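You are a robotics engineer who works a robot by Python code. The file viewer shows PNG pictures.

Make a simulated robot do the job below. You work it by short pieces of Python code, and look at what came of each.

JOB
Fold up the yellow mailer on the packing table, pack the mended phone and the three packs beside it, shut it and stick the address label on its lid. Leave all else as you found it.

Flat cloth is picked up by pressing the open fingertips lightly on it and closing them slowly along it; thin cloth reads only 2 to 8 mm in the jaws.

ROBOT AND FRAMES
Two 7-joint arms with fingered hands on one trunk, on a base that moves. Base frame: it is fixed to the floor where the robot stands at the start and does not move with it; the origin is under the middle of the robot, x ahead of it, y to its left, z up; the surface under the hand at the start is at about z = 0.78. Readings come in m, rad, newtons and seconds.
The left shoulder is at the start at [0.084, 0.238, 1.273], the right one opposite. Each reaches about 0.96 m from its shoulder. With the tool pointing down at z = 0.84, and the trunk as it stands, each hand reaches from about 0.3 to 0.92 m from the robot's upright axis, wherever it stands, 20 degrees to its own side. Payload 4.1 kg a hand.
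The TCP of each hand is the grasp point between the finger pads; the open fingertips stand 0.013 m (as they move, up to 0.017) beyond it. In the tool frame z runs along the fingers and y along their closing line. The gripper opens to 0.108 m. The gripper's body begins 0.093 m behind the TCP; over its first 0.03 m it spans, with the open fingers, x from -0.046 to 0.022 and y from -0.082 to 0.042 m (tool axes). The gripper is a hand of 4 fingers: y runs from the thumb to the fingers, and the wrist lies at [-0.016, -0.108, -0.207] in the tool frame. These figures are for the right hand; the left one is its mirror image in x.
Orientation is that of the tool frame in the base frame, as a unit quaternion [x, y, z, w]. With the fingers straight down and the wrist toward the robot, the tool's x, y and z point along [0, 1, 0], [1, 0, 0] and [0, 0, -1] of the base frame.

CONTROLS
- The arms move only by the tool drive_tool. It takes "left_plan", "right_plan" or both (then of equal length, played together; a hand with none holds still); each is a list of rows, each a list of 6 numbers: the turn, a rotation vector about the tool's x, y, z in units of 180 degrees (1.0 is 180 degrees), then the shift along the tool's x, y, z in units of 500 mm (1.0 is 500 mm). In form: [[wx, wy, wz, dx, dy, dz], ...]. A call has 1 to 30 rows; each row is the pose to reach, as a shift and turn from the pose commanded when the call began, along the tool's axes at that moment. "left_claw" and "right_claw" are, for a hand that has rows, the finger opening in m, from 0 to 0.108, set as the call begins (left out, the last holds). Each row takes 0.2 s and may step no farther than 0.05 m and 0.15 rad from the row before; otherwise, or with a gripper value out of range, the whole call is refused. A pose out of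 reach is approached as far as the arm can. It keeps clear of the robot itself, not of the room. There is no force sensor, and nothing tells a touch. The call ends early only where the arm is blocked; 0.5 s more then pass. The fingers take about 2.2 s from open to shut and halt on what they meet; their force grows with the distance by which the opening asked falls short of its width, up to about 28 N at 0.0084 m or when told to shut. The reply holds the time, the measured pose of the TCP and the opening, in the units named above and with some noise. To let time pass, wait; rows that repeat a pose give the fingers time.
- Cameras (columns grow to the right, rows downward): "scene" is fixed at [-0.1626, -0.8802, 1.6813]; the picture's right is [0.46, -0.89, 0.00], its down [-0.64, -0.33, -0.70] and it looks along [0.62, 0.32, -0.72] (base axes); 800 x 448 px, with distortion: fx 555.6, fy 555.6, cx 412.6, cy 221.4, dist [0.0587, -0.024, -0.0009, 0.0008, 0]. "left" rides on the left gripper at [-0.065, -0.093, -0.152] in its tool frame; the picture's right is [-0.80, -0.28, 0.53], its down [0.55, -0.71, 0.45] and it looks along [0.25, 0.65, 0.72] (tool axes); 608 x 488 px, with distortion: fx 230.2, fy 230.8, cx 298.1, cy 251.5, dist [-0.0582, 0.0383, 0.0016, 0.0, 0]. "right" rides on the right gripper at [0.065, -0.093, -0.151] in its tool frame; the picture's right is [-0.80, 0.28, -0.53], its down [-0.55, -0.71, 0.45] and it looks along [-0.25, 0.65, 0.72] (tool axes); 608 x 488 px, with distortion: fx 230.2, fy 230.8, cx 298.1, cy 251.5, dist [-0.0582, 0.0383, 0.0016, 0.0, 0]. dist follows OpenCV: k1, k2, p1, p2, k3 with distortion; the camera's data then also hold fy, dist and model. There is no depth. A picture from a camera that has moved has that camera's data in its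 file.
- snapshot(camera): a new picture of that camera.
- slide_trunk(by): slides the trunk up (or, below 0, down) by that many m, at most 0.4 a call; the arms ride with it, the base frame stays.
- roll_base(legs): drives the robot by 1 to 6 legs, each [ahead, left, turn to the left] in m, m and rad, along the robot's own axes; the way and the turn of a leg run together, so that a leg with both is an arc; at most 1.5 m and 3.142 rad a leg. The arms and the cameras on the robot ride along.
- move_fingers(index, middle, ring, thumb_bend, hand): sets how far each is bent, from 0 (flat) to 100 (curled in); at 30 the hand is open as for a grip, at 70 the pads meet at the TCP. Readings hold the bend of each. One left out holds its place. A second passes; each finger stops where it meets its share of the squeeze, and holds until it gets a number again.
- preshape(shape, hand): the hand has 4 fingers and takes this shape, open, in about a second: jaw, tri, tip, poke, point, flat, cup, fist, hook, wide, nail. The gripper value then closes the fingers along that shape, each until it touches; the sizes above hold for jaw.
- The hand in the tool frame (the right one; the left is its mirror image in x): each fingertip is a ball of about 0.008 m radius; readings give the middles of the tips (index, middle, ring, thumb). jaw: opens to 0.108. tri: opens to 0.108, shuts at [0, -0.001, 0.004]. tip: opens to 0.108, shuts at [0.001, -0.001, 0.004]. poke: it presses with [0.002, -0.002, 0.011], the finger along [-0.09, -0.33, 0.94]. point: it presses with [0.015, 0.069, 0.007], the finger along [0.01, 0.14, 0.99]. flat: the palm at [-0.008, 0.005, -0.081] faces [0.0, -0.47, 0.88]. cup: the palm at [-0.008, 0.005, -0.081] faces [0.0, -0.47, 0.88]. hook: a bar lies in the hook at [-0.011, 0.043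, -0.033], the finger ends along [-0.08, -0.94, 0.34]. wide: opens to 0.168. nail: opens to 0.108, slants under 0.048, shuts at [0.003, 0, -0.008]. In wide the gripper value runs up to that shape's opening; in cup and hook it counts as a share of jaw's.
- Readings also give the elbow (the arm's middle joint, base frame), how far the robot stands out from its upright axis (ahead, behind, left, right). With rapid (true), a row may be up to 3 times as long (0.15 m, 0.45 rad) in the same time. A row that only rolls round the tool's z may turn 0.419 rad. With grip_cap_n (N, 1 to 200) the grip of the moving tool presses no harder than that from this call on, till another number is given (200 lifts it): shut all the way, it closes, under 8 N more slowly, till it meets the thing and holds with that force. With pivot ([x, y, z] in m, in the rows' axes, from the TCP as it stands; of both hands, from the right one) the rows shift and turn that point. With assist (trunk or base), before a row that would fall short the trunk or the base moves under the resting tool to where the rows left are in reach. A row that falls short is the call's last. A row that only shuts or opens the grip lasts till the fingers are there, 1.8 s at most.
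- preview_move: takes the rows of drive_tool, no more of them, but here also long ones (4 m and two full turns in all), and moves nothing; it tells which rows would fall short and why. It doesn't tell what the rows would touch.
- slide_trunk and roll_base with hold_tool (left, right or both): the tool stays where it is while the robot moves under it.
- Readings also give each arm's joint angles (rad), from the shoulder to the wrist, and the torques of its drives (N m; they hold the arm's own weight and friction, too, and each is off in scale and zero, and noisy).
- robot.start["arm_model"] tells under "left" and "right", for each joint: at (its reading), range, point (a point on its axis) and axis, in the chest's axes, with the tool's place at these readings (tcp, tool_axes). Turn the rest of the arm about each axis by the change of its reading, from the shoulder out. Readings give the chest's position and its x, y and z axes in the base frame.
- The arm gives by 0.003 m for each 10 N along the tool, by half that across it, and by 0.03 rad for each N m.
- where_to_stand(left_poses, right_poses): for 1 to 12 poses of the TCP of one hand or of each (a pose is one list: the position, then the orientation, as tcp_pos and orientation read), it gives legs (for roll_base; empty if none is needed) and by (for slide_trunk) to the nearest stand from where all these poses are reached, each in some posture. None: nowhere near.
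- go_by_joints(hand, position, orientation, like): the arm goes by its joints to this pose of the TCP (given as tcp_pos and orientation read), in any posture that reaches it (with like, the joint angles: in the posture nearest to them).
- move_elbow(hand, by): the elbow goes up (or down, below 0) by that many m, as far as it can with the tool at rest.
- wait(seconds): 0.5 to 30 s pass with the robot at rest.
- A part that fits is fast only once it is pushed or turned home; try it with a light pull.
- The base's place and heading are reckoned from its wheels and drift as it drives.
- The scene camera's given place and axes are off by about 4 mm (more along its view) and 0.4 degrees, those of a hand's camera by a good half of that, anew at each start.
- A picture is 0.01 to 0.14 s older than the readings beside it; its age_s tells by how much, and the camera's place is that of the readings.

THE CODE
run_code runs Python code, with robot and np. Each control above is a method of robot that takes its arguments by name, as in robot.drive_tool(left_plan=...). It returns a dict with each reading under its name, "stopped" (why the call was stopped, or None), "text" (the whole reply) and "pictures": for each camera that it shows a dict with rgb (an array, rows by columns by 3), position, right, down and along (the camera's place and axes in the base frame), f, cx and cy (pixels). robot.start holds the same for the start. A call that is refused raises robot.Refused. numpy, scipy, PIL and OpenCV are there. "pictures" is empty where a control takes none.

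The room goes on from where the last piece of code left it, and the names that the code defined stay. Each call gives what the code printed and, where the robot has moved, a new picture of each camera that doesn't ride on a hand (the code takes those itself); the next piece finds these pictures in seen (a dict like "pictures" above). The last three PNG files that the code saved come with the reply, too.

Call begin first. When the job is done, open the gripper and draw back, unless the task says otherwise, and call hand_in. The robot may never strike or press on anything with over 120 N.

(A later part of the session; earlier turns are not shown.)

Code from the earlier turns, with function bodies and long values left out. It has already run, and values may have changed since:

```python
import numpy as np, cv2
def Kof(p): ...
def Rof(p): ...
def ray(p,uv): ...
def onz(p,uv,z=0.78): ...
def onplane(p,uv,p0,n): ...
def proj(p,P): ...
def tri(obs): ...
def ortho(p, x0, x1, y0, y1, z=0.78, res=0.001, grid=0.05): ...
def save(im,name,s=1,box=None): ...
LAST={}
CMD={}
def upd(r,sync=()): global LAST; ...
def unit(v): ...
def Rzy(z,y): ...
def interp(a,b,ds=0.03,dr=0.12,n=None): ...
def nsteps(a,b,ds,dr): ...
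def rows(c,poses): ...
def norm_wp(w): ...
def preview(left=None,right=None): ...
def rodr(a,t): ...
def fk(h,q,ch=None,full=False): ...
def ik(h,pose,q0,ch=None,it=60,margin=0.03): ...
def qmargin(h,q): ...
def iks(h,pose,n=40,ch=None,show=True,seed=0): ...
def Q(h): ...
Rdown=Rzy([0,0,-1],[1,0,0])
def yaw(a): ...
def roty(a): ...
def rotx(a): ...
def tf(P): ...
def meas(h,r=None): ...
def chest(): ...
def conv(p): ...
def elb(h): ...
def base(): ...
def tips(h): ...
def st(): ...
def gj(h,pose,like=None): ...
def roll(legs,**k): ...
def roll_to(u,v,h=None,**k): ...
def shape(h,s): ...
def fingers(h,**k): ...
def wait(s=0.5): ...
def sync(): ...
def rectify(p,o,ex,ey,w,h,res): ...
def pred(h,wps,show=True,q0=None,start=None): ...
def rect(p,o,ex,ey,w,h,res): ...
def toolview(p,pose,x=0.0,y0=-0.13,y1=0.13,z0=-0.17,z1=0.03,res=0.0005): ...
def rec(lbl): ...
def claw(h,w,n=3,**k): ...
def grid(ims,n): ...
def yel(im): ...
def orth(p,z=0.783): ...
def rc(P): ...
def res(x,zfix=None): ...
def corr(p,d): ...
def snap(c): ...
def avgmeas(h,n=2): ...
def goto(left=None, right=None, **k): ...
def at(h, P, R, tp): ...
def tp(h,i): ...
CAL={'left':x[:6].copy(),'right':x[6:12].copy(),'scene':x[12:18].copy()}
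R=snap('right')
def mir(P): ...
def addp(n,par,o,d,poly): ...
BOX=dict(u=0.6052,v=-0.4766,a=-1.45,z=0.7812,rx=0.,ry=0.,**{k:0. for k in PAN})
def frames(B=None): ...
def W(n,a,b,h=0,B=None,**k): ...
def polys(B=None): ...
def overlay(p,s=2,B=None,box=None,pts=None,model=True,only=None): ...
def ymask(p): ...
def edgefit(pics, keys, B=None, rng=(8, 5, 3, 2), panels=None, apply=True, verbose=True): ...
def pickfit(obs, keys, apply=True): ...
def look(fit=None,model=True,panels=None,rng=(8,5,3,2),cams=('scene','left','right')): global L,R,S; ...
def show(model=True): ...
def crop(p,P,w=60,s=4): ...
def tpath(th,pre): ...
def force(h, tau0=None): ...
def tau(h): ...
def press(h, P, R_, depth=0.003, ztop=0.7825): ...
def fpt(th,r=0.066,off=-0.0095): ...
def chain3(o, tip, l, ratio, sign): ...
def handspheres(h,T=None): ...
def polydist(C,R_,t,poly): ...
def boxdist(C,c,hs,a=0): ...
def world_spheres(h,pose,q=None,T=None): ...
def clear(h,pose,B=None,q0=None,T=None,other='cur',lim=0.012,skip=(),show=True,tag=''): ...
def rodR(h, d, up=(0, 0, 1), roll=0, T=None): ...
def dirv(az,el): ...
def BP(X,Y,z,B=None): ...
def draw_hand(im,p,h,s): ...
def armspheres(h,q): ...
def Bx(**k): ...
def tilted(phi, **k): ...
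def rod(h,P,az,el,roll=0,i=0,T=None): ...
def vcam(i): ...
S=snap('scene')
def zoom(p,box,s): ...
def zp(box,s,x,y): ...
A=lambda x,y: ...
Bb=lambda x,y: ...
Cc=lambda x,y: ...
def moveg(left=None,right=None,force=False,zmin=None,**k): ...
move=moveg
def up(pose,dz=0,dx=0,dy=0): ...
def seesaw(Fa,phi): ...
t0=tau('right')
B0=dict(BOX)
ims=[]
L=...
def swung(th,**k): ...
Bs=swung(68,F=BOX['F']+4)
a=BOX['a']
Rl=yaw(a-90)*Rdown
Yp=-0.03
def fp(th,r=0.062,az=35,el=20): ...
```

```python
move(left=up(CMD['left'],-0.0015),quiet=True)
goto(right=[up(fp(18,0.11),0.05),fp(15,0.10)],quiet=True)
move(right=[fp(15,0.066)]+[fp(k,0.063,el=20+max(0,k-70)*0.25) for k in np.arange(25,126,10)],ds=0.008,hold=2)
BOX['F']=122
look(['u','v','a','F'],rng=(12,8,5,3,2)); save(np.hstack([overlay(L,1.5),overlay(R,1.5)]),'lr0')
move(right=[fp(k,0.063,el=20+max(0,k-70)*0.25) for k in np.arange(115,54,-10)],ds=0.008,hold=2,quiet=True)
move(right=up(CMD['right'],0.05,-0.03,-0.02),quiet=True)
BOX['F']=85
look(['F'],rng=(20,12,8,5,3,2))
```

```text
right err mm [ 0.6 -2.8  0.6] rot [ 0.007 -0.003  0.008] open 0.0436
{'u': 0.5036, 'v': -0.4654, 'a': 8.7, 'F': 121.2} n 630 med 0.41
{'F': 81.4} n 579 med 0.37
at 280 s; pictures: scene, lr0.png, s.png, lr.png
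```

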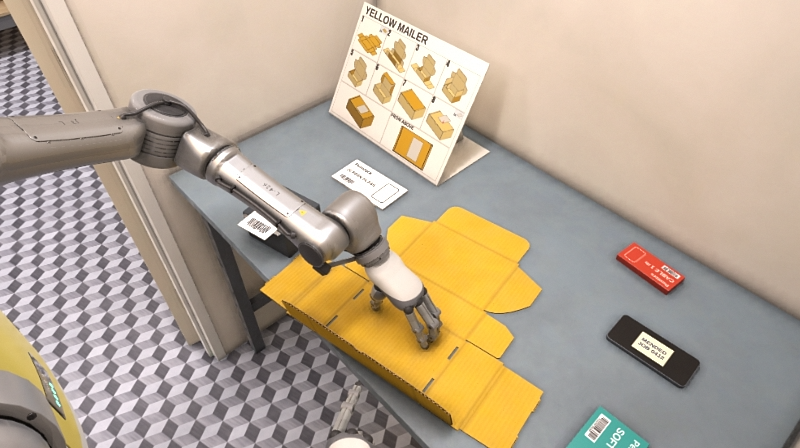

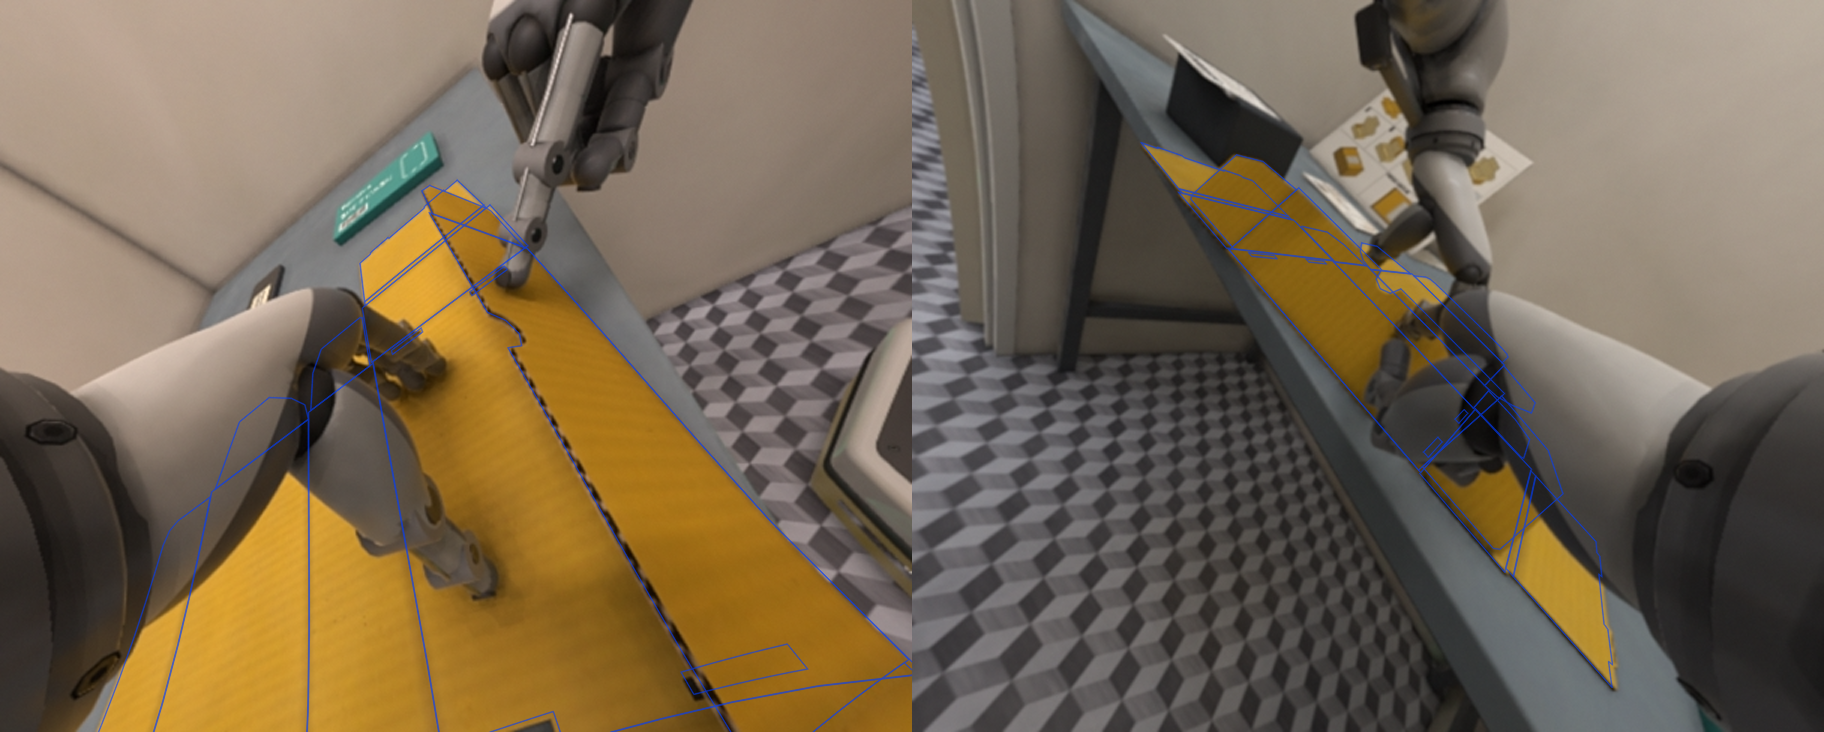

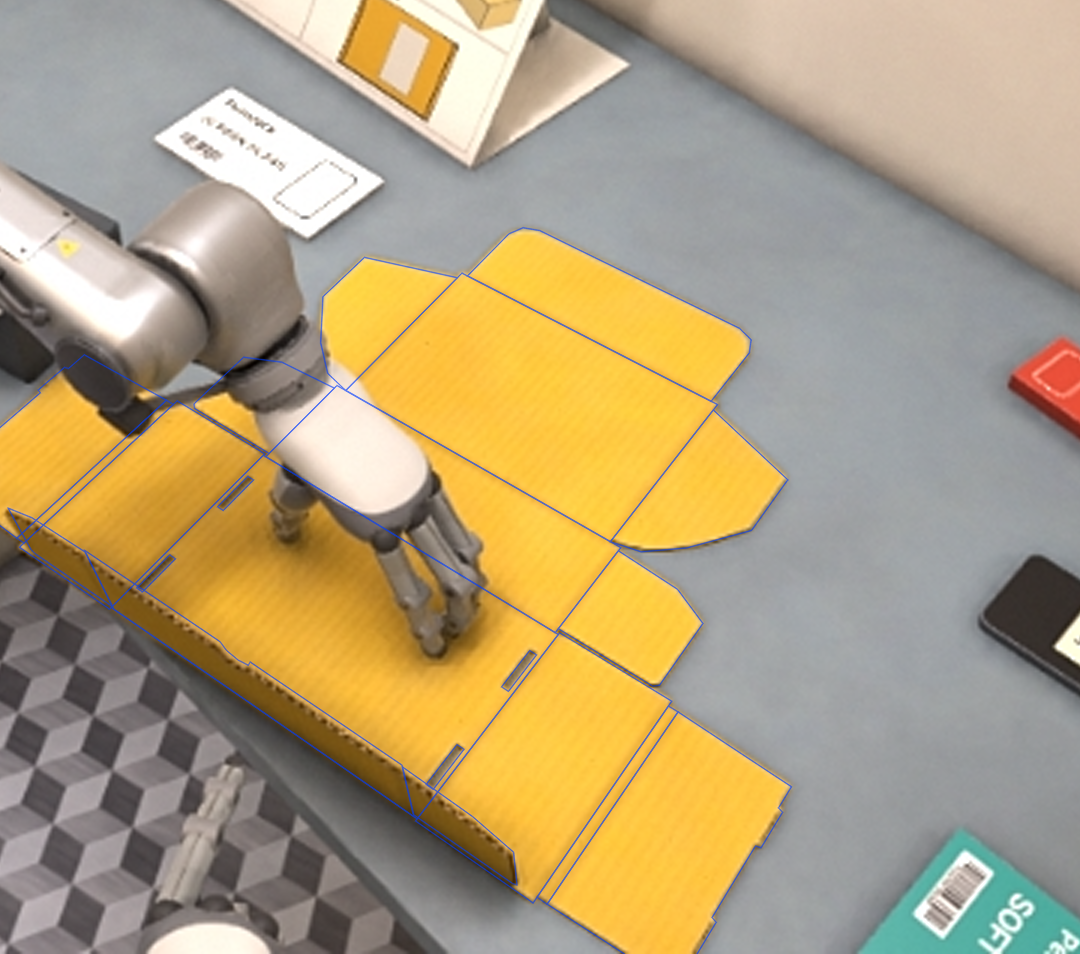

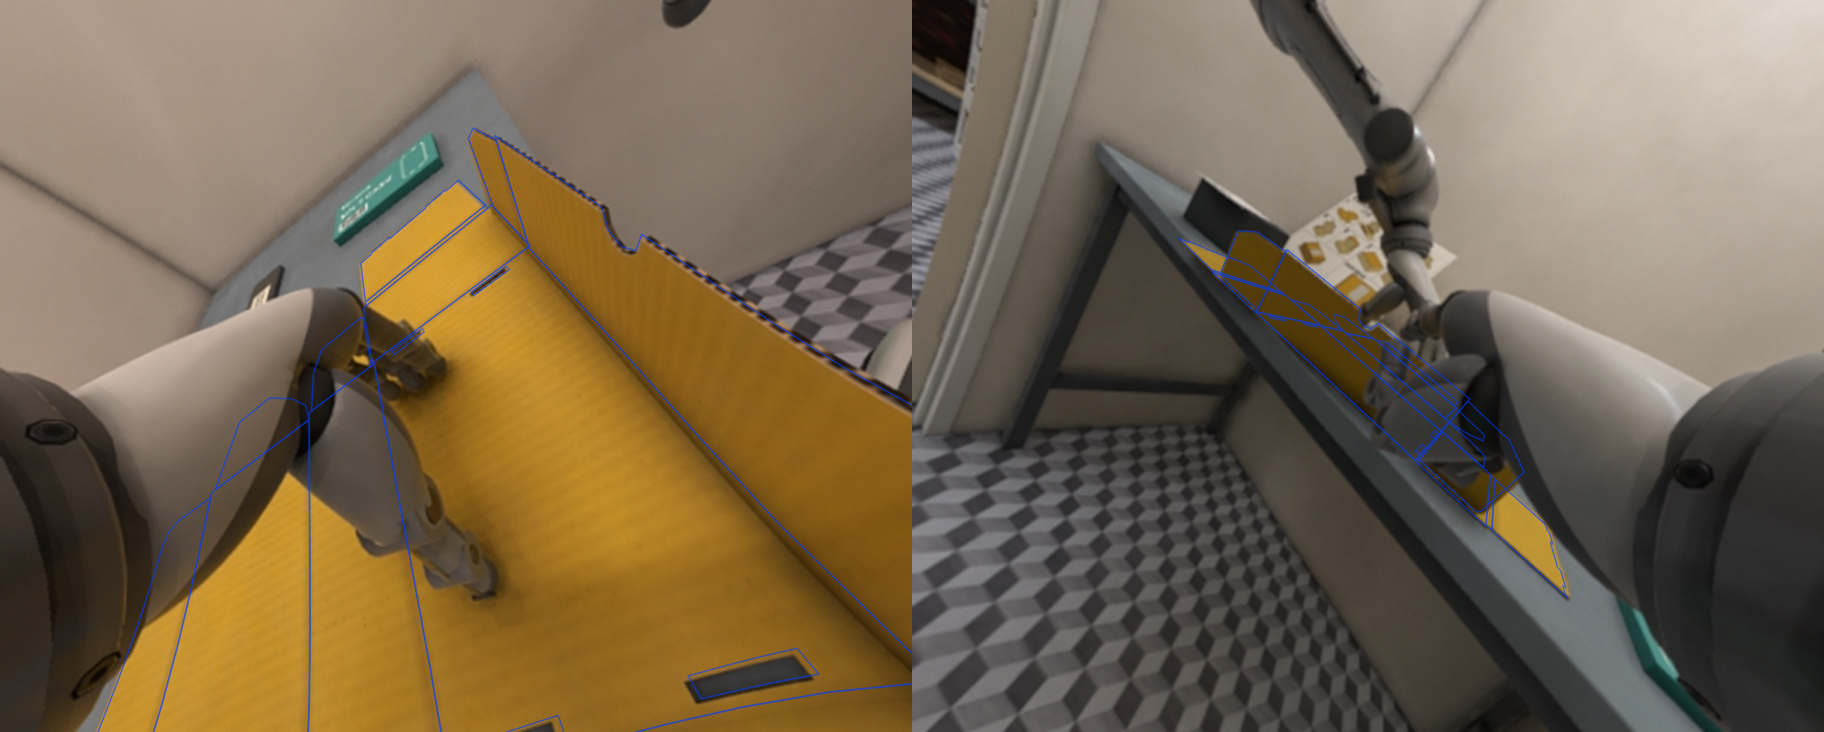

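```python
move(left=[up(CMD['left'],0.12),([0.62,-0.24,0.96],yaw(-60)*Rdown)],quiet=True)
shape('left','flat')
a=BOX['a']
move(right=([0.42,-0.55,0.95],yaw(a+10)*roty(-10)*Rdown),quiet=True)
shape('right','jaw'); claw('right',0.05)
look(['u','v','a','F'])
def lifted(h,dv=0,sag=(7,6,3)):
    # front raised by about h, the tuck's far edge stays on the table
    far=W('T',0.073,0)+yaw(BOX['a']).apply([0,dv,0])
    for ph in np.arange(0,60,0.25):
        B=Bx(B=sag[0],lid=sag[1],T=sag[2],ry=ph); d=far-W('T',0.073,0,B=B); B['u']+=d[0];B['v']+=d[1];B['z']+=d[2]
        if W('base',-0.0745,0,B=B)[2]-BOX['z']>=h: return B
Bl=lifted(0.19,-0.025); print({k:round(Bl[k],3) for k in ('u','v','z','ry')})
g0=(W('F',0.052,0.035),yaw(a)*roty(-15)*Rdown); g1=(W('F',0.052,0.035,B=Bl),yaw(a)*roty(5)*Rdown)
print(g0[0],g1[0]); pred('right',[g0,g1])
for X in (0.15,0.17):
  for az,el,ro in ((-76,28,-22),(-80,25,-22)):
    Rl=rodR('left',dirv(az,el),roll=ro); Tl=np.array(LAST['left_fingertips']); low=Rl.apply(Tl)[:,2].min()-Rl.apply(Tl[0])[2]
    lp=rod('left',BP(X,0.10,0.797-low),az,el,ro); clear('left',lp,Bl,lim=0.04,other=None,tag=str((X,az,el,ro)))
```

```text
{'u': 0.5024, 'v': -0.465, 'a': 8.8, 'F': 79.3} n 937 med 0.36
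{'u': np.float64(0.54), 'v': np.float64(-0.485), 'z': np.float64(0.931), 'ry': np.float64(33.75)}
[ 0.4246 -0.5124  0.8323] [ 0.5038 -0.5255  1.0201]
right pred q [ 0.65  0.4  -0.55  2.21  0.45 -1.98  0.8 ] ikerr 0.0000 marg 0.00 elbV -0.75 elbZmin 0.88
(0.15, -76, 28, -22) left ik 0.000 marg 0.79 elb [0.31 0.03 1.09] | disp-wrist -6, BL-indexP 3, label-wrist 9, table-ringD 9, DL-ringP 18, IL-palm 28, B-indexM 31, lid-indexM 36
(0.15, -80, 25, -22) left ik 0.000 marg 0.71 elb [0.32 0.   1.08] | disp-wrist -7, BL-indexP 6, table-ringD 9, label-wrist 15, DL-ringP 17, B-indexM 31, lid-indexM 36
(0.17, -76, 28, -22) left ik 0.000 marg 0.76 elb [0.32 0.01 1.09] | disp-wrist 4, DL-ringP 7, BL-indexP 8, table-ringD 9, label-wrist 25, B-indexM 29, lid-indexM 30, IL-cam 32
(0.17, -80, 25, -22) left ik 0.000 marg 0.69 elb [ 0.33 -0.02  1.08] | DL-ringP 7, table-ringD 9, disp-wrist 9, BL-indexP 12, label-cam 24, B-indexM 29, lid-indexM 31
at 290 s; pictures: scene, s.png, lr.png
```

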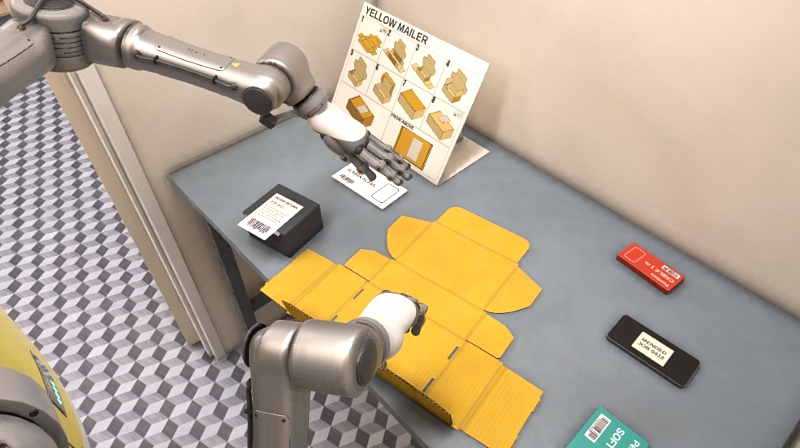

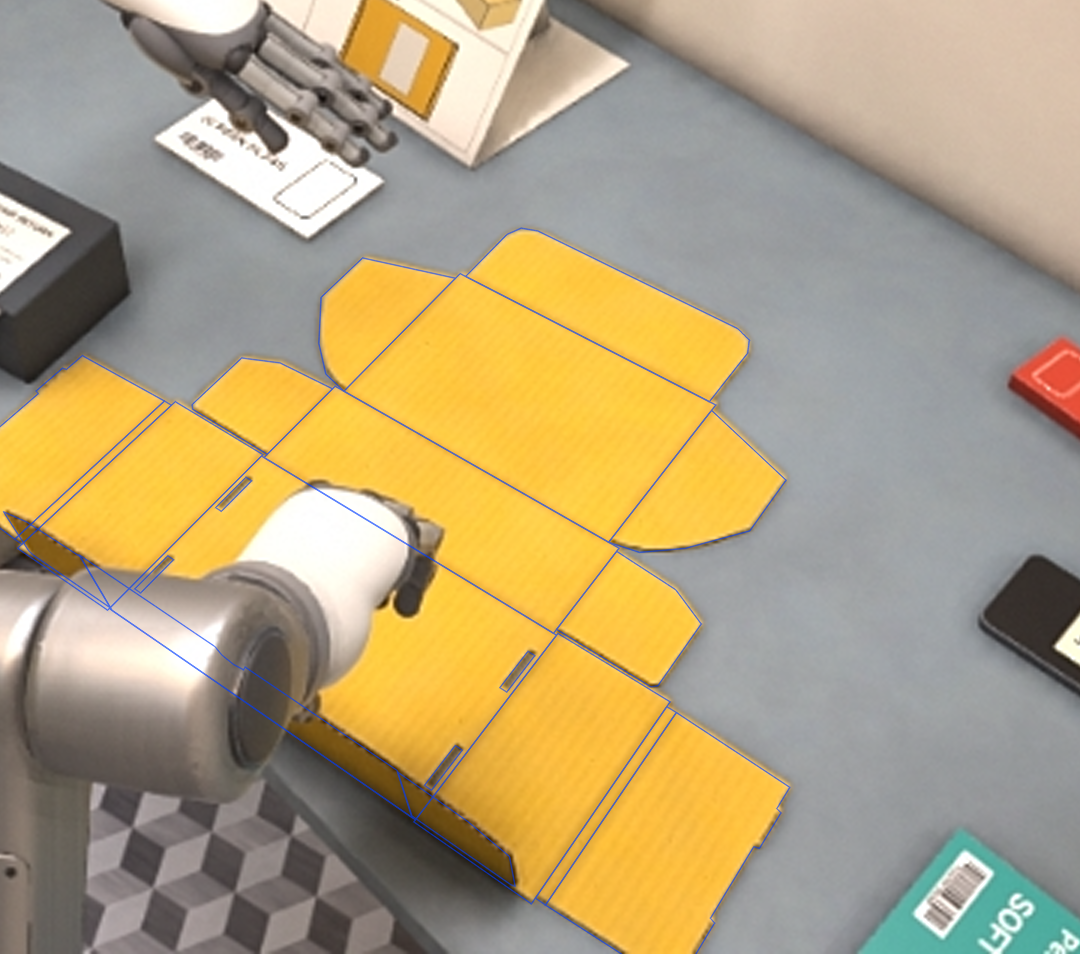

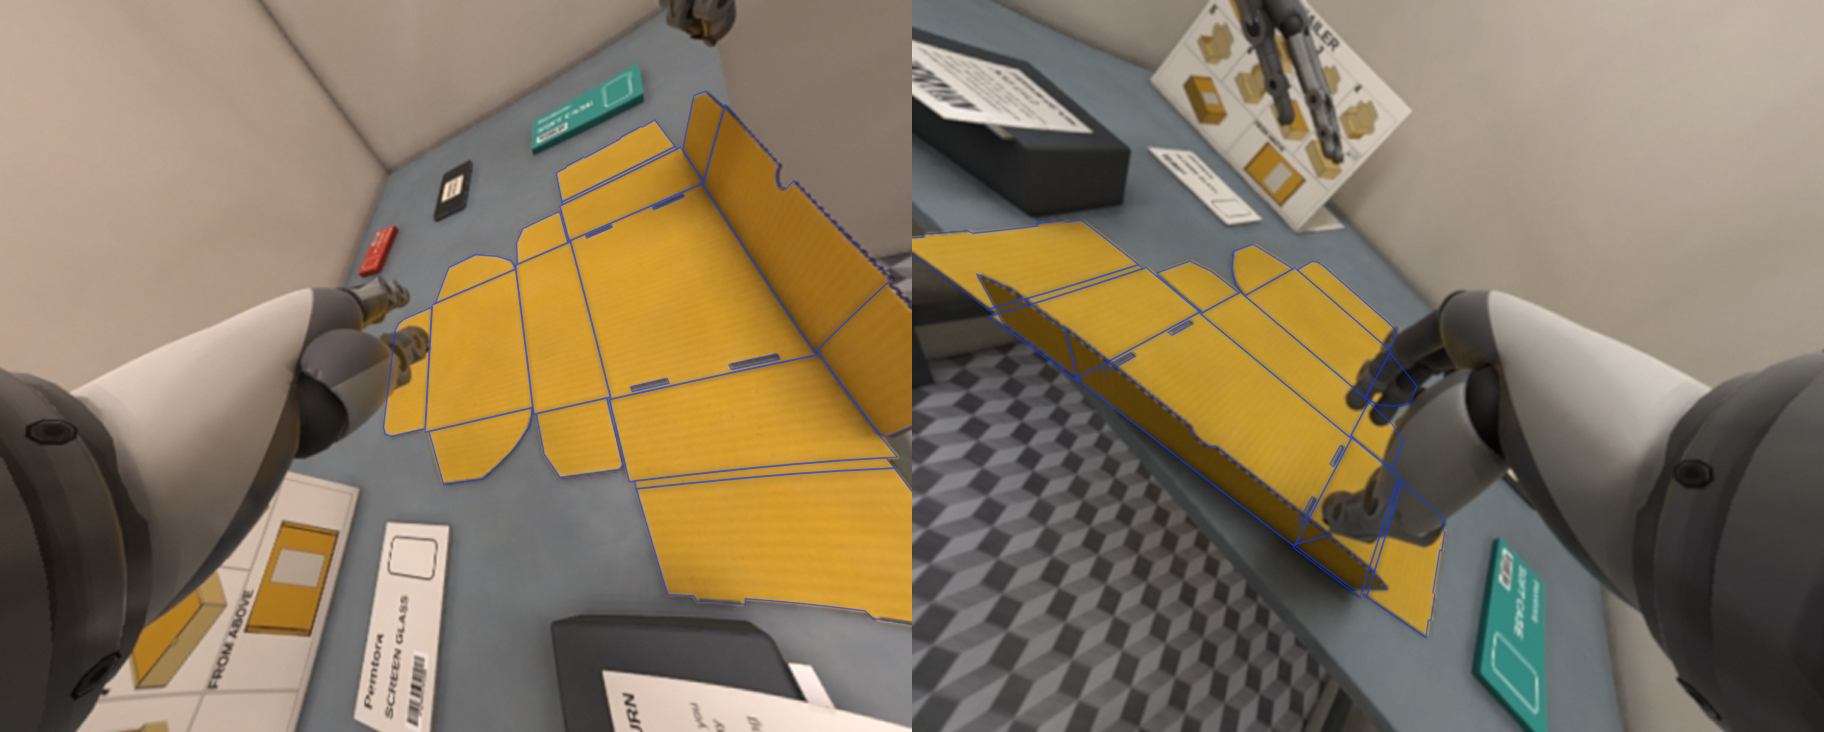

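```python
lib12=r'''
SOFF=np.zeros(3)   # planar drift of the scene camera in the wheel frame: du, dv, yaw about the table's middle
def scorr(p):
    q=dict(p); c=np.array([0.6,-0.47,0]); Rr_=yaw(SOFF[2])
    q['position']=c+Rr_.apply(np.array(p['position'])-c)+[SOFF[0],SOFF[1],0]
    for k in ('right','down','along'): q[k]=Rr_.apply(p[k])
    return q
def snap(c):
    r=robot.snapshot(camera=c); p=corr(conv(r['pictures'][c]),CAL[c])
    return scorr(p) if c=='scene' else p
def recal(panels=None,rng=(8,5,3,2)):
    global S,L,R
    S,L,R=snap('scene'),snap('left'),snap('right')
    b1=edgefit([L,R],['u','v','a'],panels=panels,rng=rng,apply=False); b2=edgefit([S],['u','v','a'],panels=panels,rng=rng,apply=False)
    return np.array([b1[k]-b2[k] for k in 'uva']),b1
'''
open('lib12.py','w').write(lib12); exec(lib12)
d0,_=recal(); print(d0)
move(left=([0.54,-0.26,0.98],yaw(-60)*Rdown),quiet=True)
roll([[0.07,0,0]]); st()
d1,b1=recal(); print(d1)
```

```text
{'u': 0.5024, 'v': -0.4648, 'a': 8.8} n 596 med 0.29
{'u': 0.5025, 'v': -0.4656, 'a': 8.8} n 331 med 0.29
[-0.0002  0.0009  0.0058]
left [ 0.6069 -0.2543  0.9824] z [ 0. -0. -1.] y [ 0.5  -0.87  0.  ] open 0.0 q [ 1.13  1.16 -1.31  2.1   1.25 -0.73  0.24] elb [0.36 0.11 1.25]
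right [ 0.4945 -0.5532  0.9494] z [ 0.16  0.06 -0.98] y [0.93 0.32 0.17] open 0.0494 q [ 0.11  0.21 -0.45  2.45  0.07 -1.64  0.27] elb [ 0.15 -0.71  0.9 ]
base [ 0.011 -0.41  -0.637] chestz 1.2671 t 293.1
{'u': 0.5031, 'v': -0.4651, 'a': 8.7} n 584 med 0.36
{'u': 0.5025, 'v': -0.4657, 'a': 8.8} n 340 med 0.2
[ 0.0006  0.0006 -0.0647]
at 293 s; pictures: scene
```

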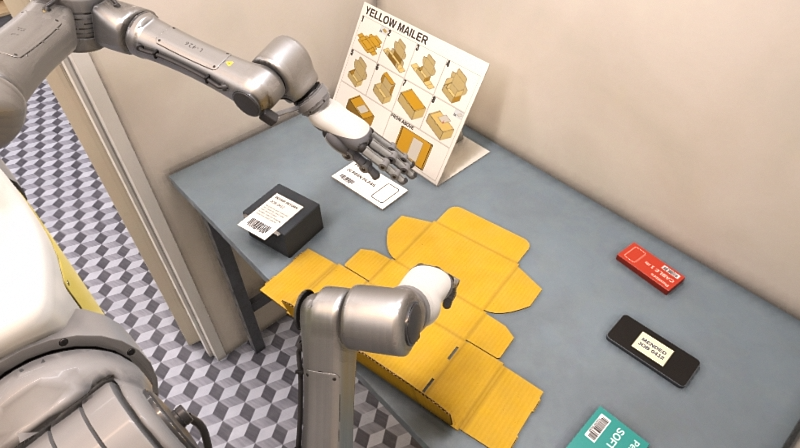

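```python
SOFF[:]=[0.0006,0.0007,0]; BOX.update(b1)
a=BOX['a']
g0=(W('F',0.050,0.035),yaw(a)*roty(-10)*Rdown)
pred('right',[up(g0,0.06),g0])
goto(right=[up(g0,0.06,-0.01),g0])
claw('right',0.0,n=4,grip_cap_n=10); print(LAST['right_opening'],LAST['right_fingertips'])
B2=Bx(u=0.555,v=-0.495,a=7)
g0b=(W('F',0.050,0.035,B=B2)+[0,0,0.004],yaw(7)*roty(-10)*Rdown)
move(right=[up(g0,0.004),g0b],ds=0.008,hold=1)
BOX.update(B2); look(['u','v','a','F'],rng=(12,8,5,3,2))
```

```text
right pred q [-0.25  0.14 -0.7   2.26 -0.39 -1.23  0.44] ikerr 0.0000 marg 0.06 elbV -0.70 elbZmin 0.89
right err mm [0.9 0.  1.5] rot [ 0.     0.004 -0.005] open 0.0494
0.0 [[0.0091, 0.0041, 0.004], [-0.0094, 0.0037, 0.0026], [-0.0262, 0.0039, 0.0014], [0.0018, -0.0113, 0.0032]]
right err mm [ 0.3 -0.7  1.5] rot [ 0.004  0.003 -0.004] open 0.0
{'u': 0.5529, 'v': -0.4958, 'a': 6.5, 'F': 76.8} n 886 med 0.37
at 302 s; pictures: scene, s.png, lr.png
```

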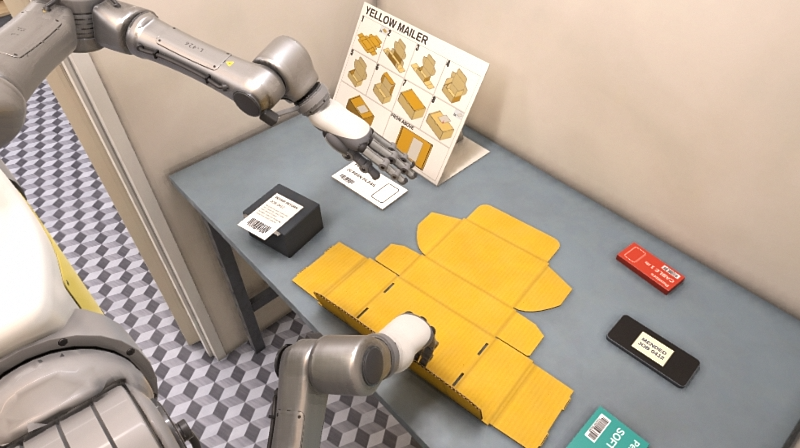

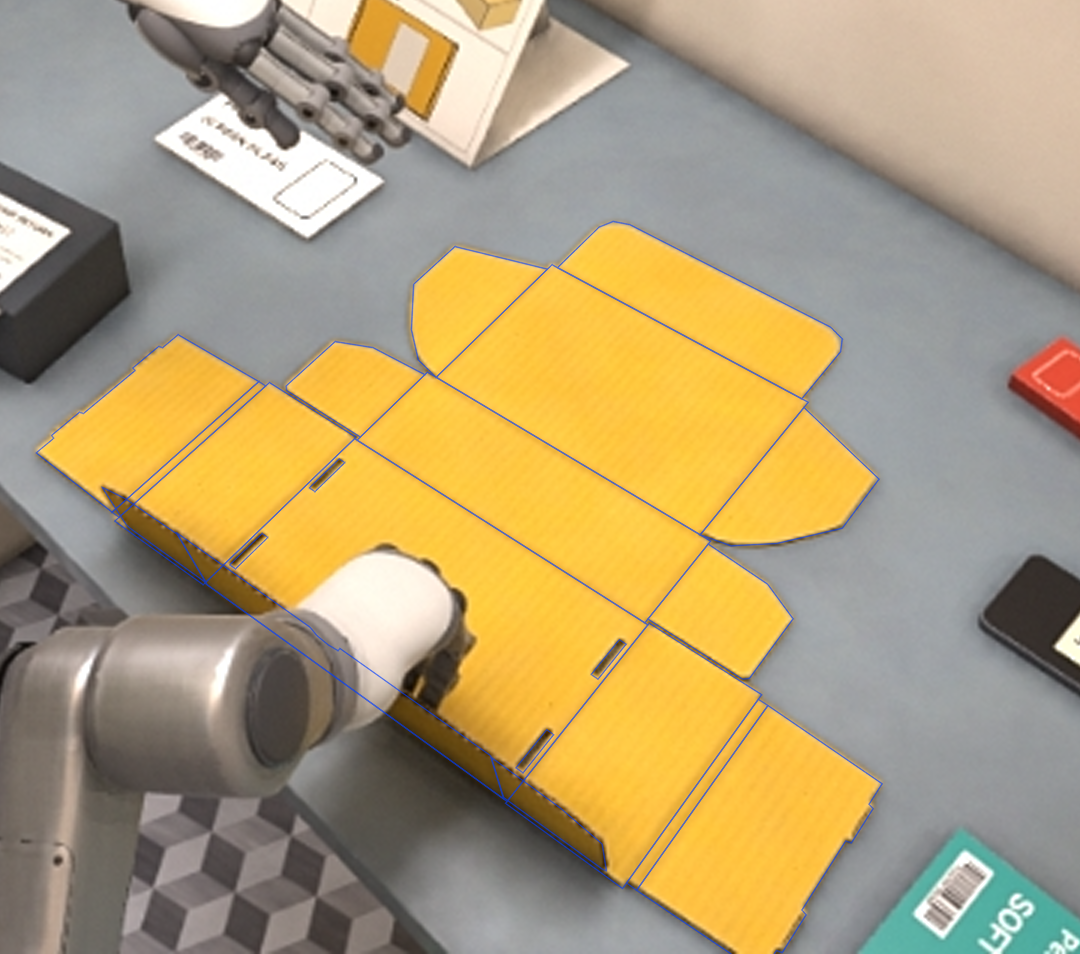

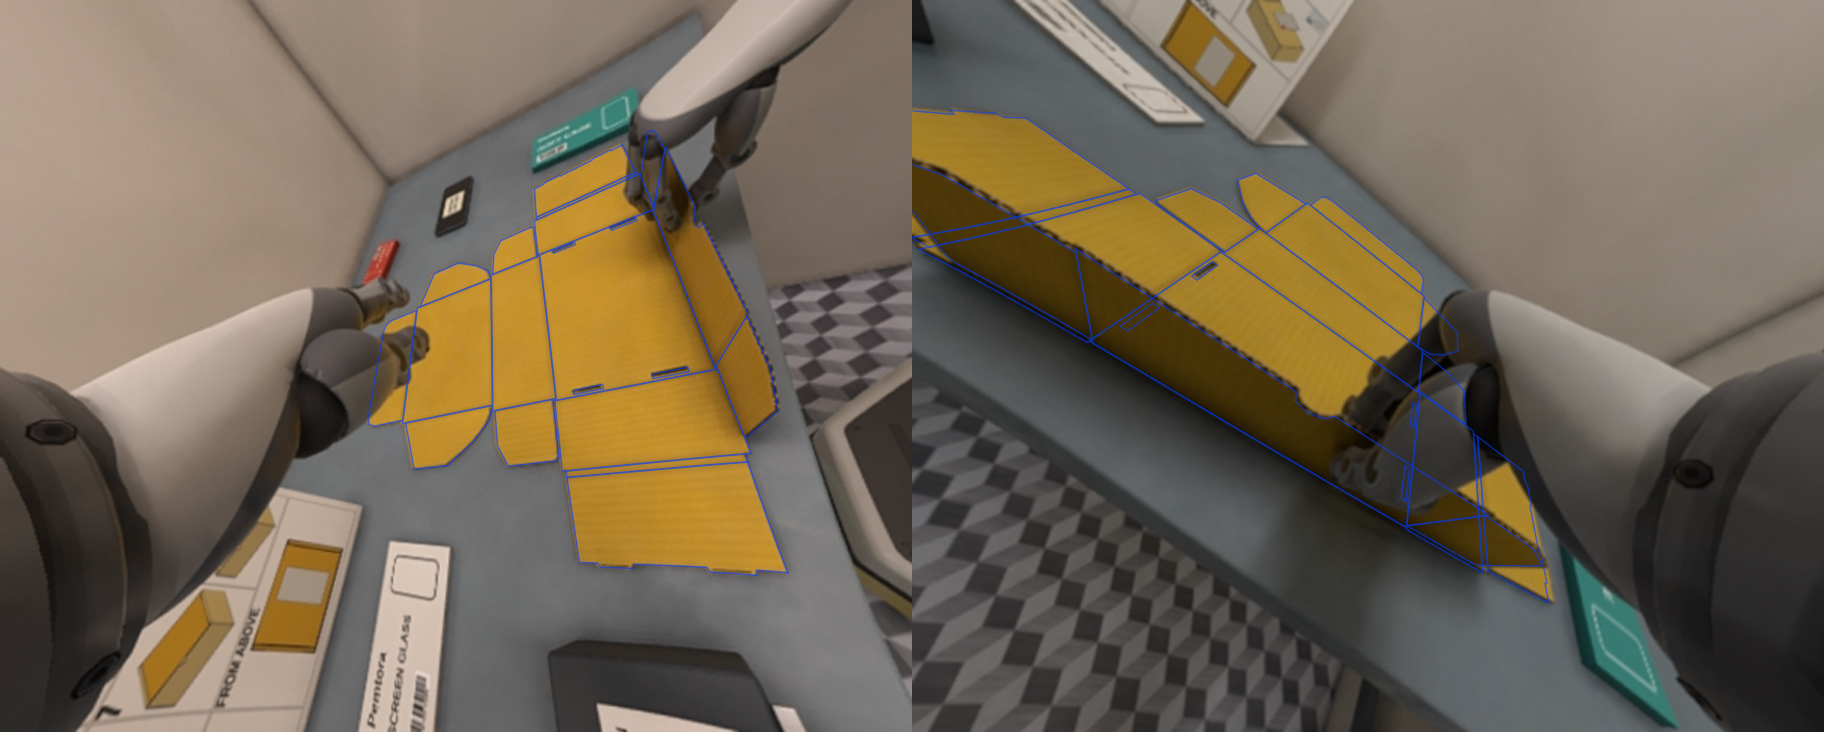

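```python
BOX['F']=79; B0=dict(BOX); a=BOX['a']
Bl=lifted(0.19)
az,el,ro=-79,27,-22
Rl=rodR('left',dirv(az,el),roll=ro); Tl=np.array(LAST['left_fingertips']); low=Rl.apply(Tl)[:,2].min()-Rl.apply(Tl[0])[2]
def lsp(X,Y,z=0.797): return rod('left',BP(X,Y,z-low,B0),az,el,ro)
clear('left',lsp(0.175,0.215,0.80),Bl,lim=0.04,other=None); clear('left',lsp(0.175,0.11),Bl,lim=0.04,other=None)
goto(left=[lsp(0.175,0.19,0.90),lsp(0.175,0.215,0.802)])
path=[(W('F',0.050,0.035,B=lifted(h,sag=tuple(np.array((7,6,3))*min(1,h/0.08)))),yaw(a)*roty(-10+h/0.19*14)*Rdown) for h in np.arange(0.02,0.191,0.017)]
move(right=path,ds=0.012,hold=2)
BOX.update(Bl); look(['u','v','a','z','ry','F','B','lid'],rng=(12,8,5,3,2)); st()
```

```text
left ik 0.000 marg 0.63 elb [0.38 0.04 1.1 ] | table-ringD 12, glass-ringM 25, disp-cam 37
 left ik 0.000 marg 0.72 elb [ 0.4  -0.01  1.09] | DL-ringP 1, BL-indexP 6, table-ringD 9, lid-indexM 20, IL-cam 20, B-indexM 22, disp-cam 34
left err mm [-2.5  0.5  2.1] rot [ 0.004 -0.001 -0.004] open 0.0
right err mm [ 1.3 -1.6  2.3] rot [ 0.006 -0.002 -0.002] open 0.0013
{'u': 0.5989, 'v': -0.5005, 'a': 6.7, 'z': 0.93, 'ry': 26.2, 'F': 78.3, 'B': 1.9, 'lid': 0.1} n 972 med 0.3
left [ 0.6596 -0.1745  0.7681] z [-0.2  -0.33 -0.92] y [ 0.44 -0.87  0.21] open 0.0 q [ 0.79  0.78 -0.97  1.06  2.17 -0.98 -1.1 ] elb [0.37 0.04 1.09]
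right [ 0.5494 -0.5332  1.0206] z [-0.07 -0.   -1.  ] y [ 0.99  0.11 -0.07] open 0.0013 q [ 0.62  0.46 -0.61  2.33  0.44 -2.01  0.92] elb [ 0.33 -0.78  1.  ]
base [ 0.011 -0.41  -0.637] chestz 1.2676 t 312.7
at 313 s; pictures: scene, s.png, lr.png
```

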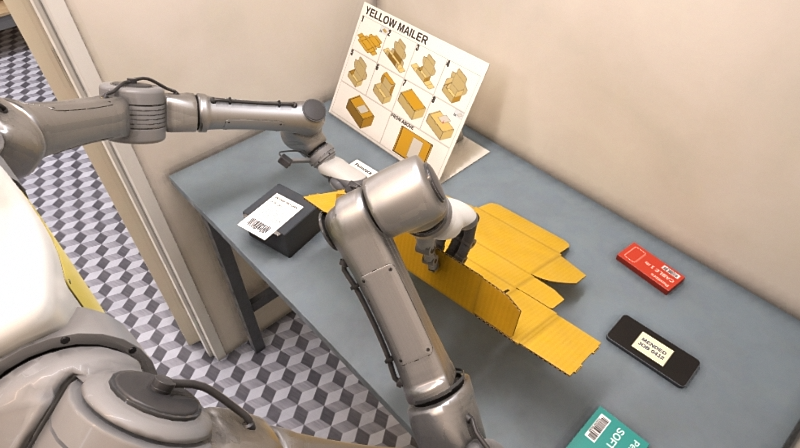

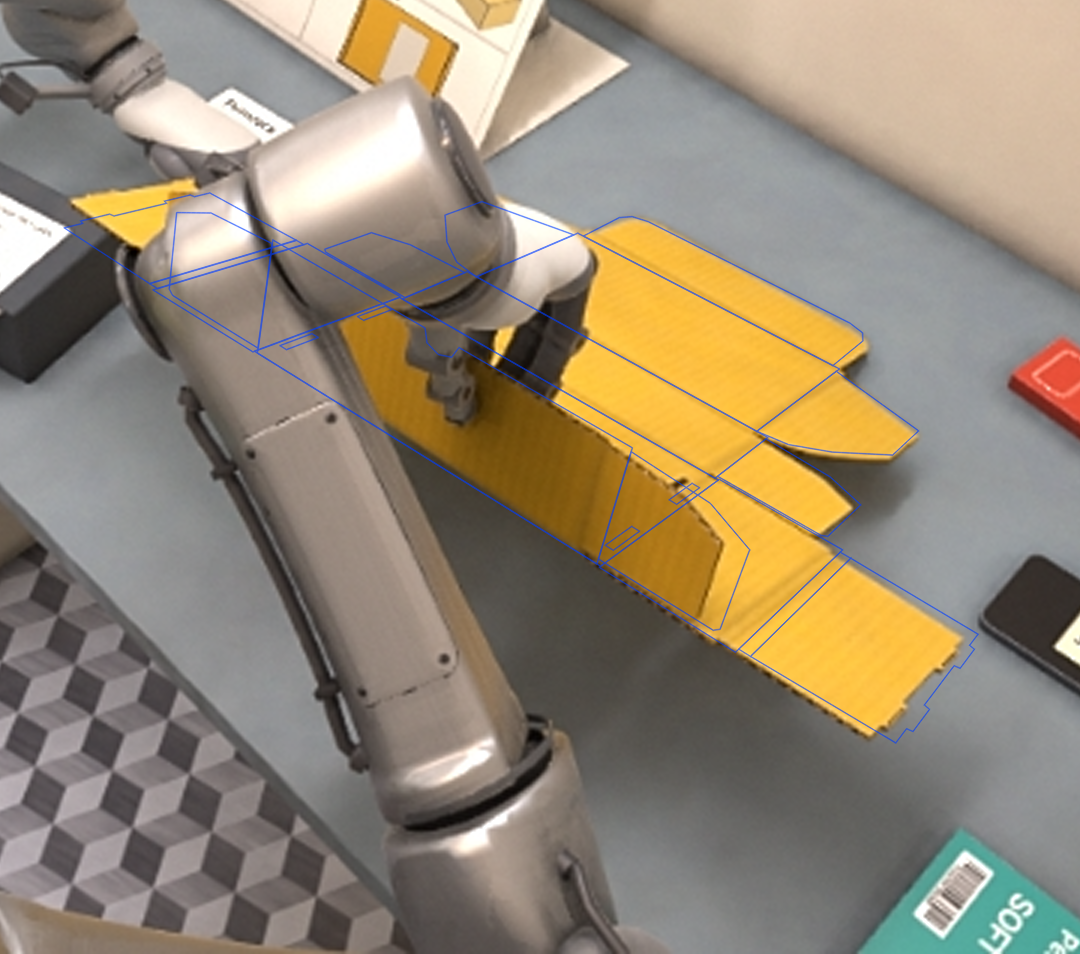

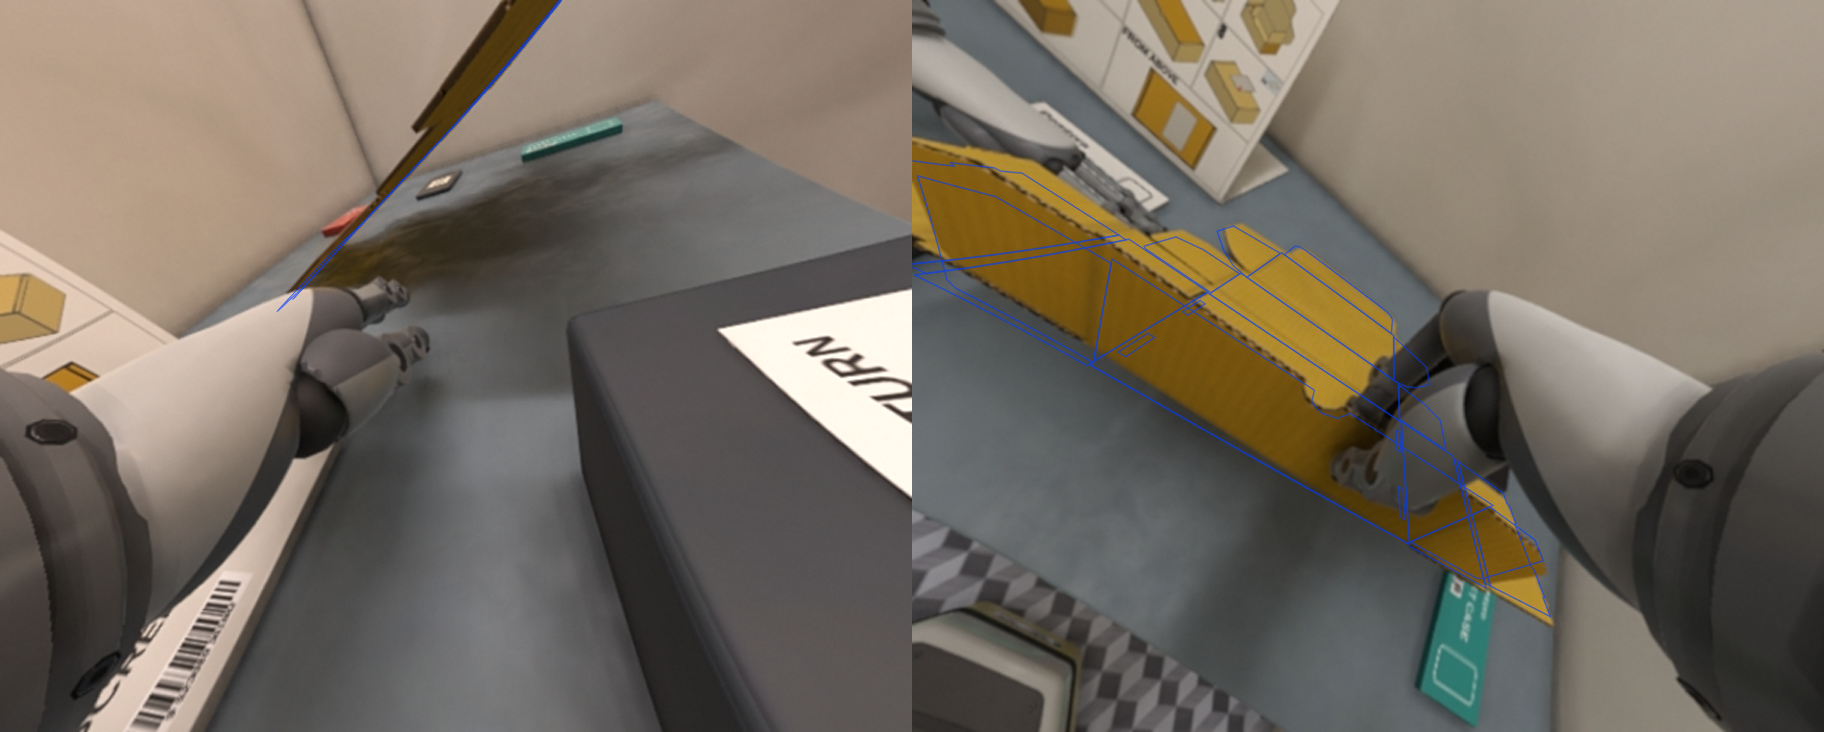

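```python
move(left=[lsp(0.165,0.16,0.80),lsp(0.165,0.085,0.799)],ds=0.012)
Bt=dict(B0); BOX.update(B0)
g_end=(W('F',0.050,0.035,B=tilted(9))+[0.004,0,0.002],yaw(a)*roty(-15)*Rdown)
move(right=path[::-1][1:-3]+[g_end],ds=0.012,hold=2)
BOX.update(tilted(10)); look(['u','v','a','z','ry','rx','F','B'],rng=(16,12,8,5,3,2))
```

```text
left err mm [0.1 1.  3.6] rot [-0.004 -0.    -0.007] open 0.0
right err mm [3.4 1.1 2.7] rot [ 0.001  0.004 -0.007] open 0.0002
{'u': 0.5568, 'v': -0.5032, 'a': 0.9, 'z': 0.8071, 'ry': -16.3, 'rx': 0.6, 'F': 79.6, 'B': -4.2} n 505 med 0.34
at 322 s; pictures: scene, s.png, lr.png
```

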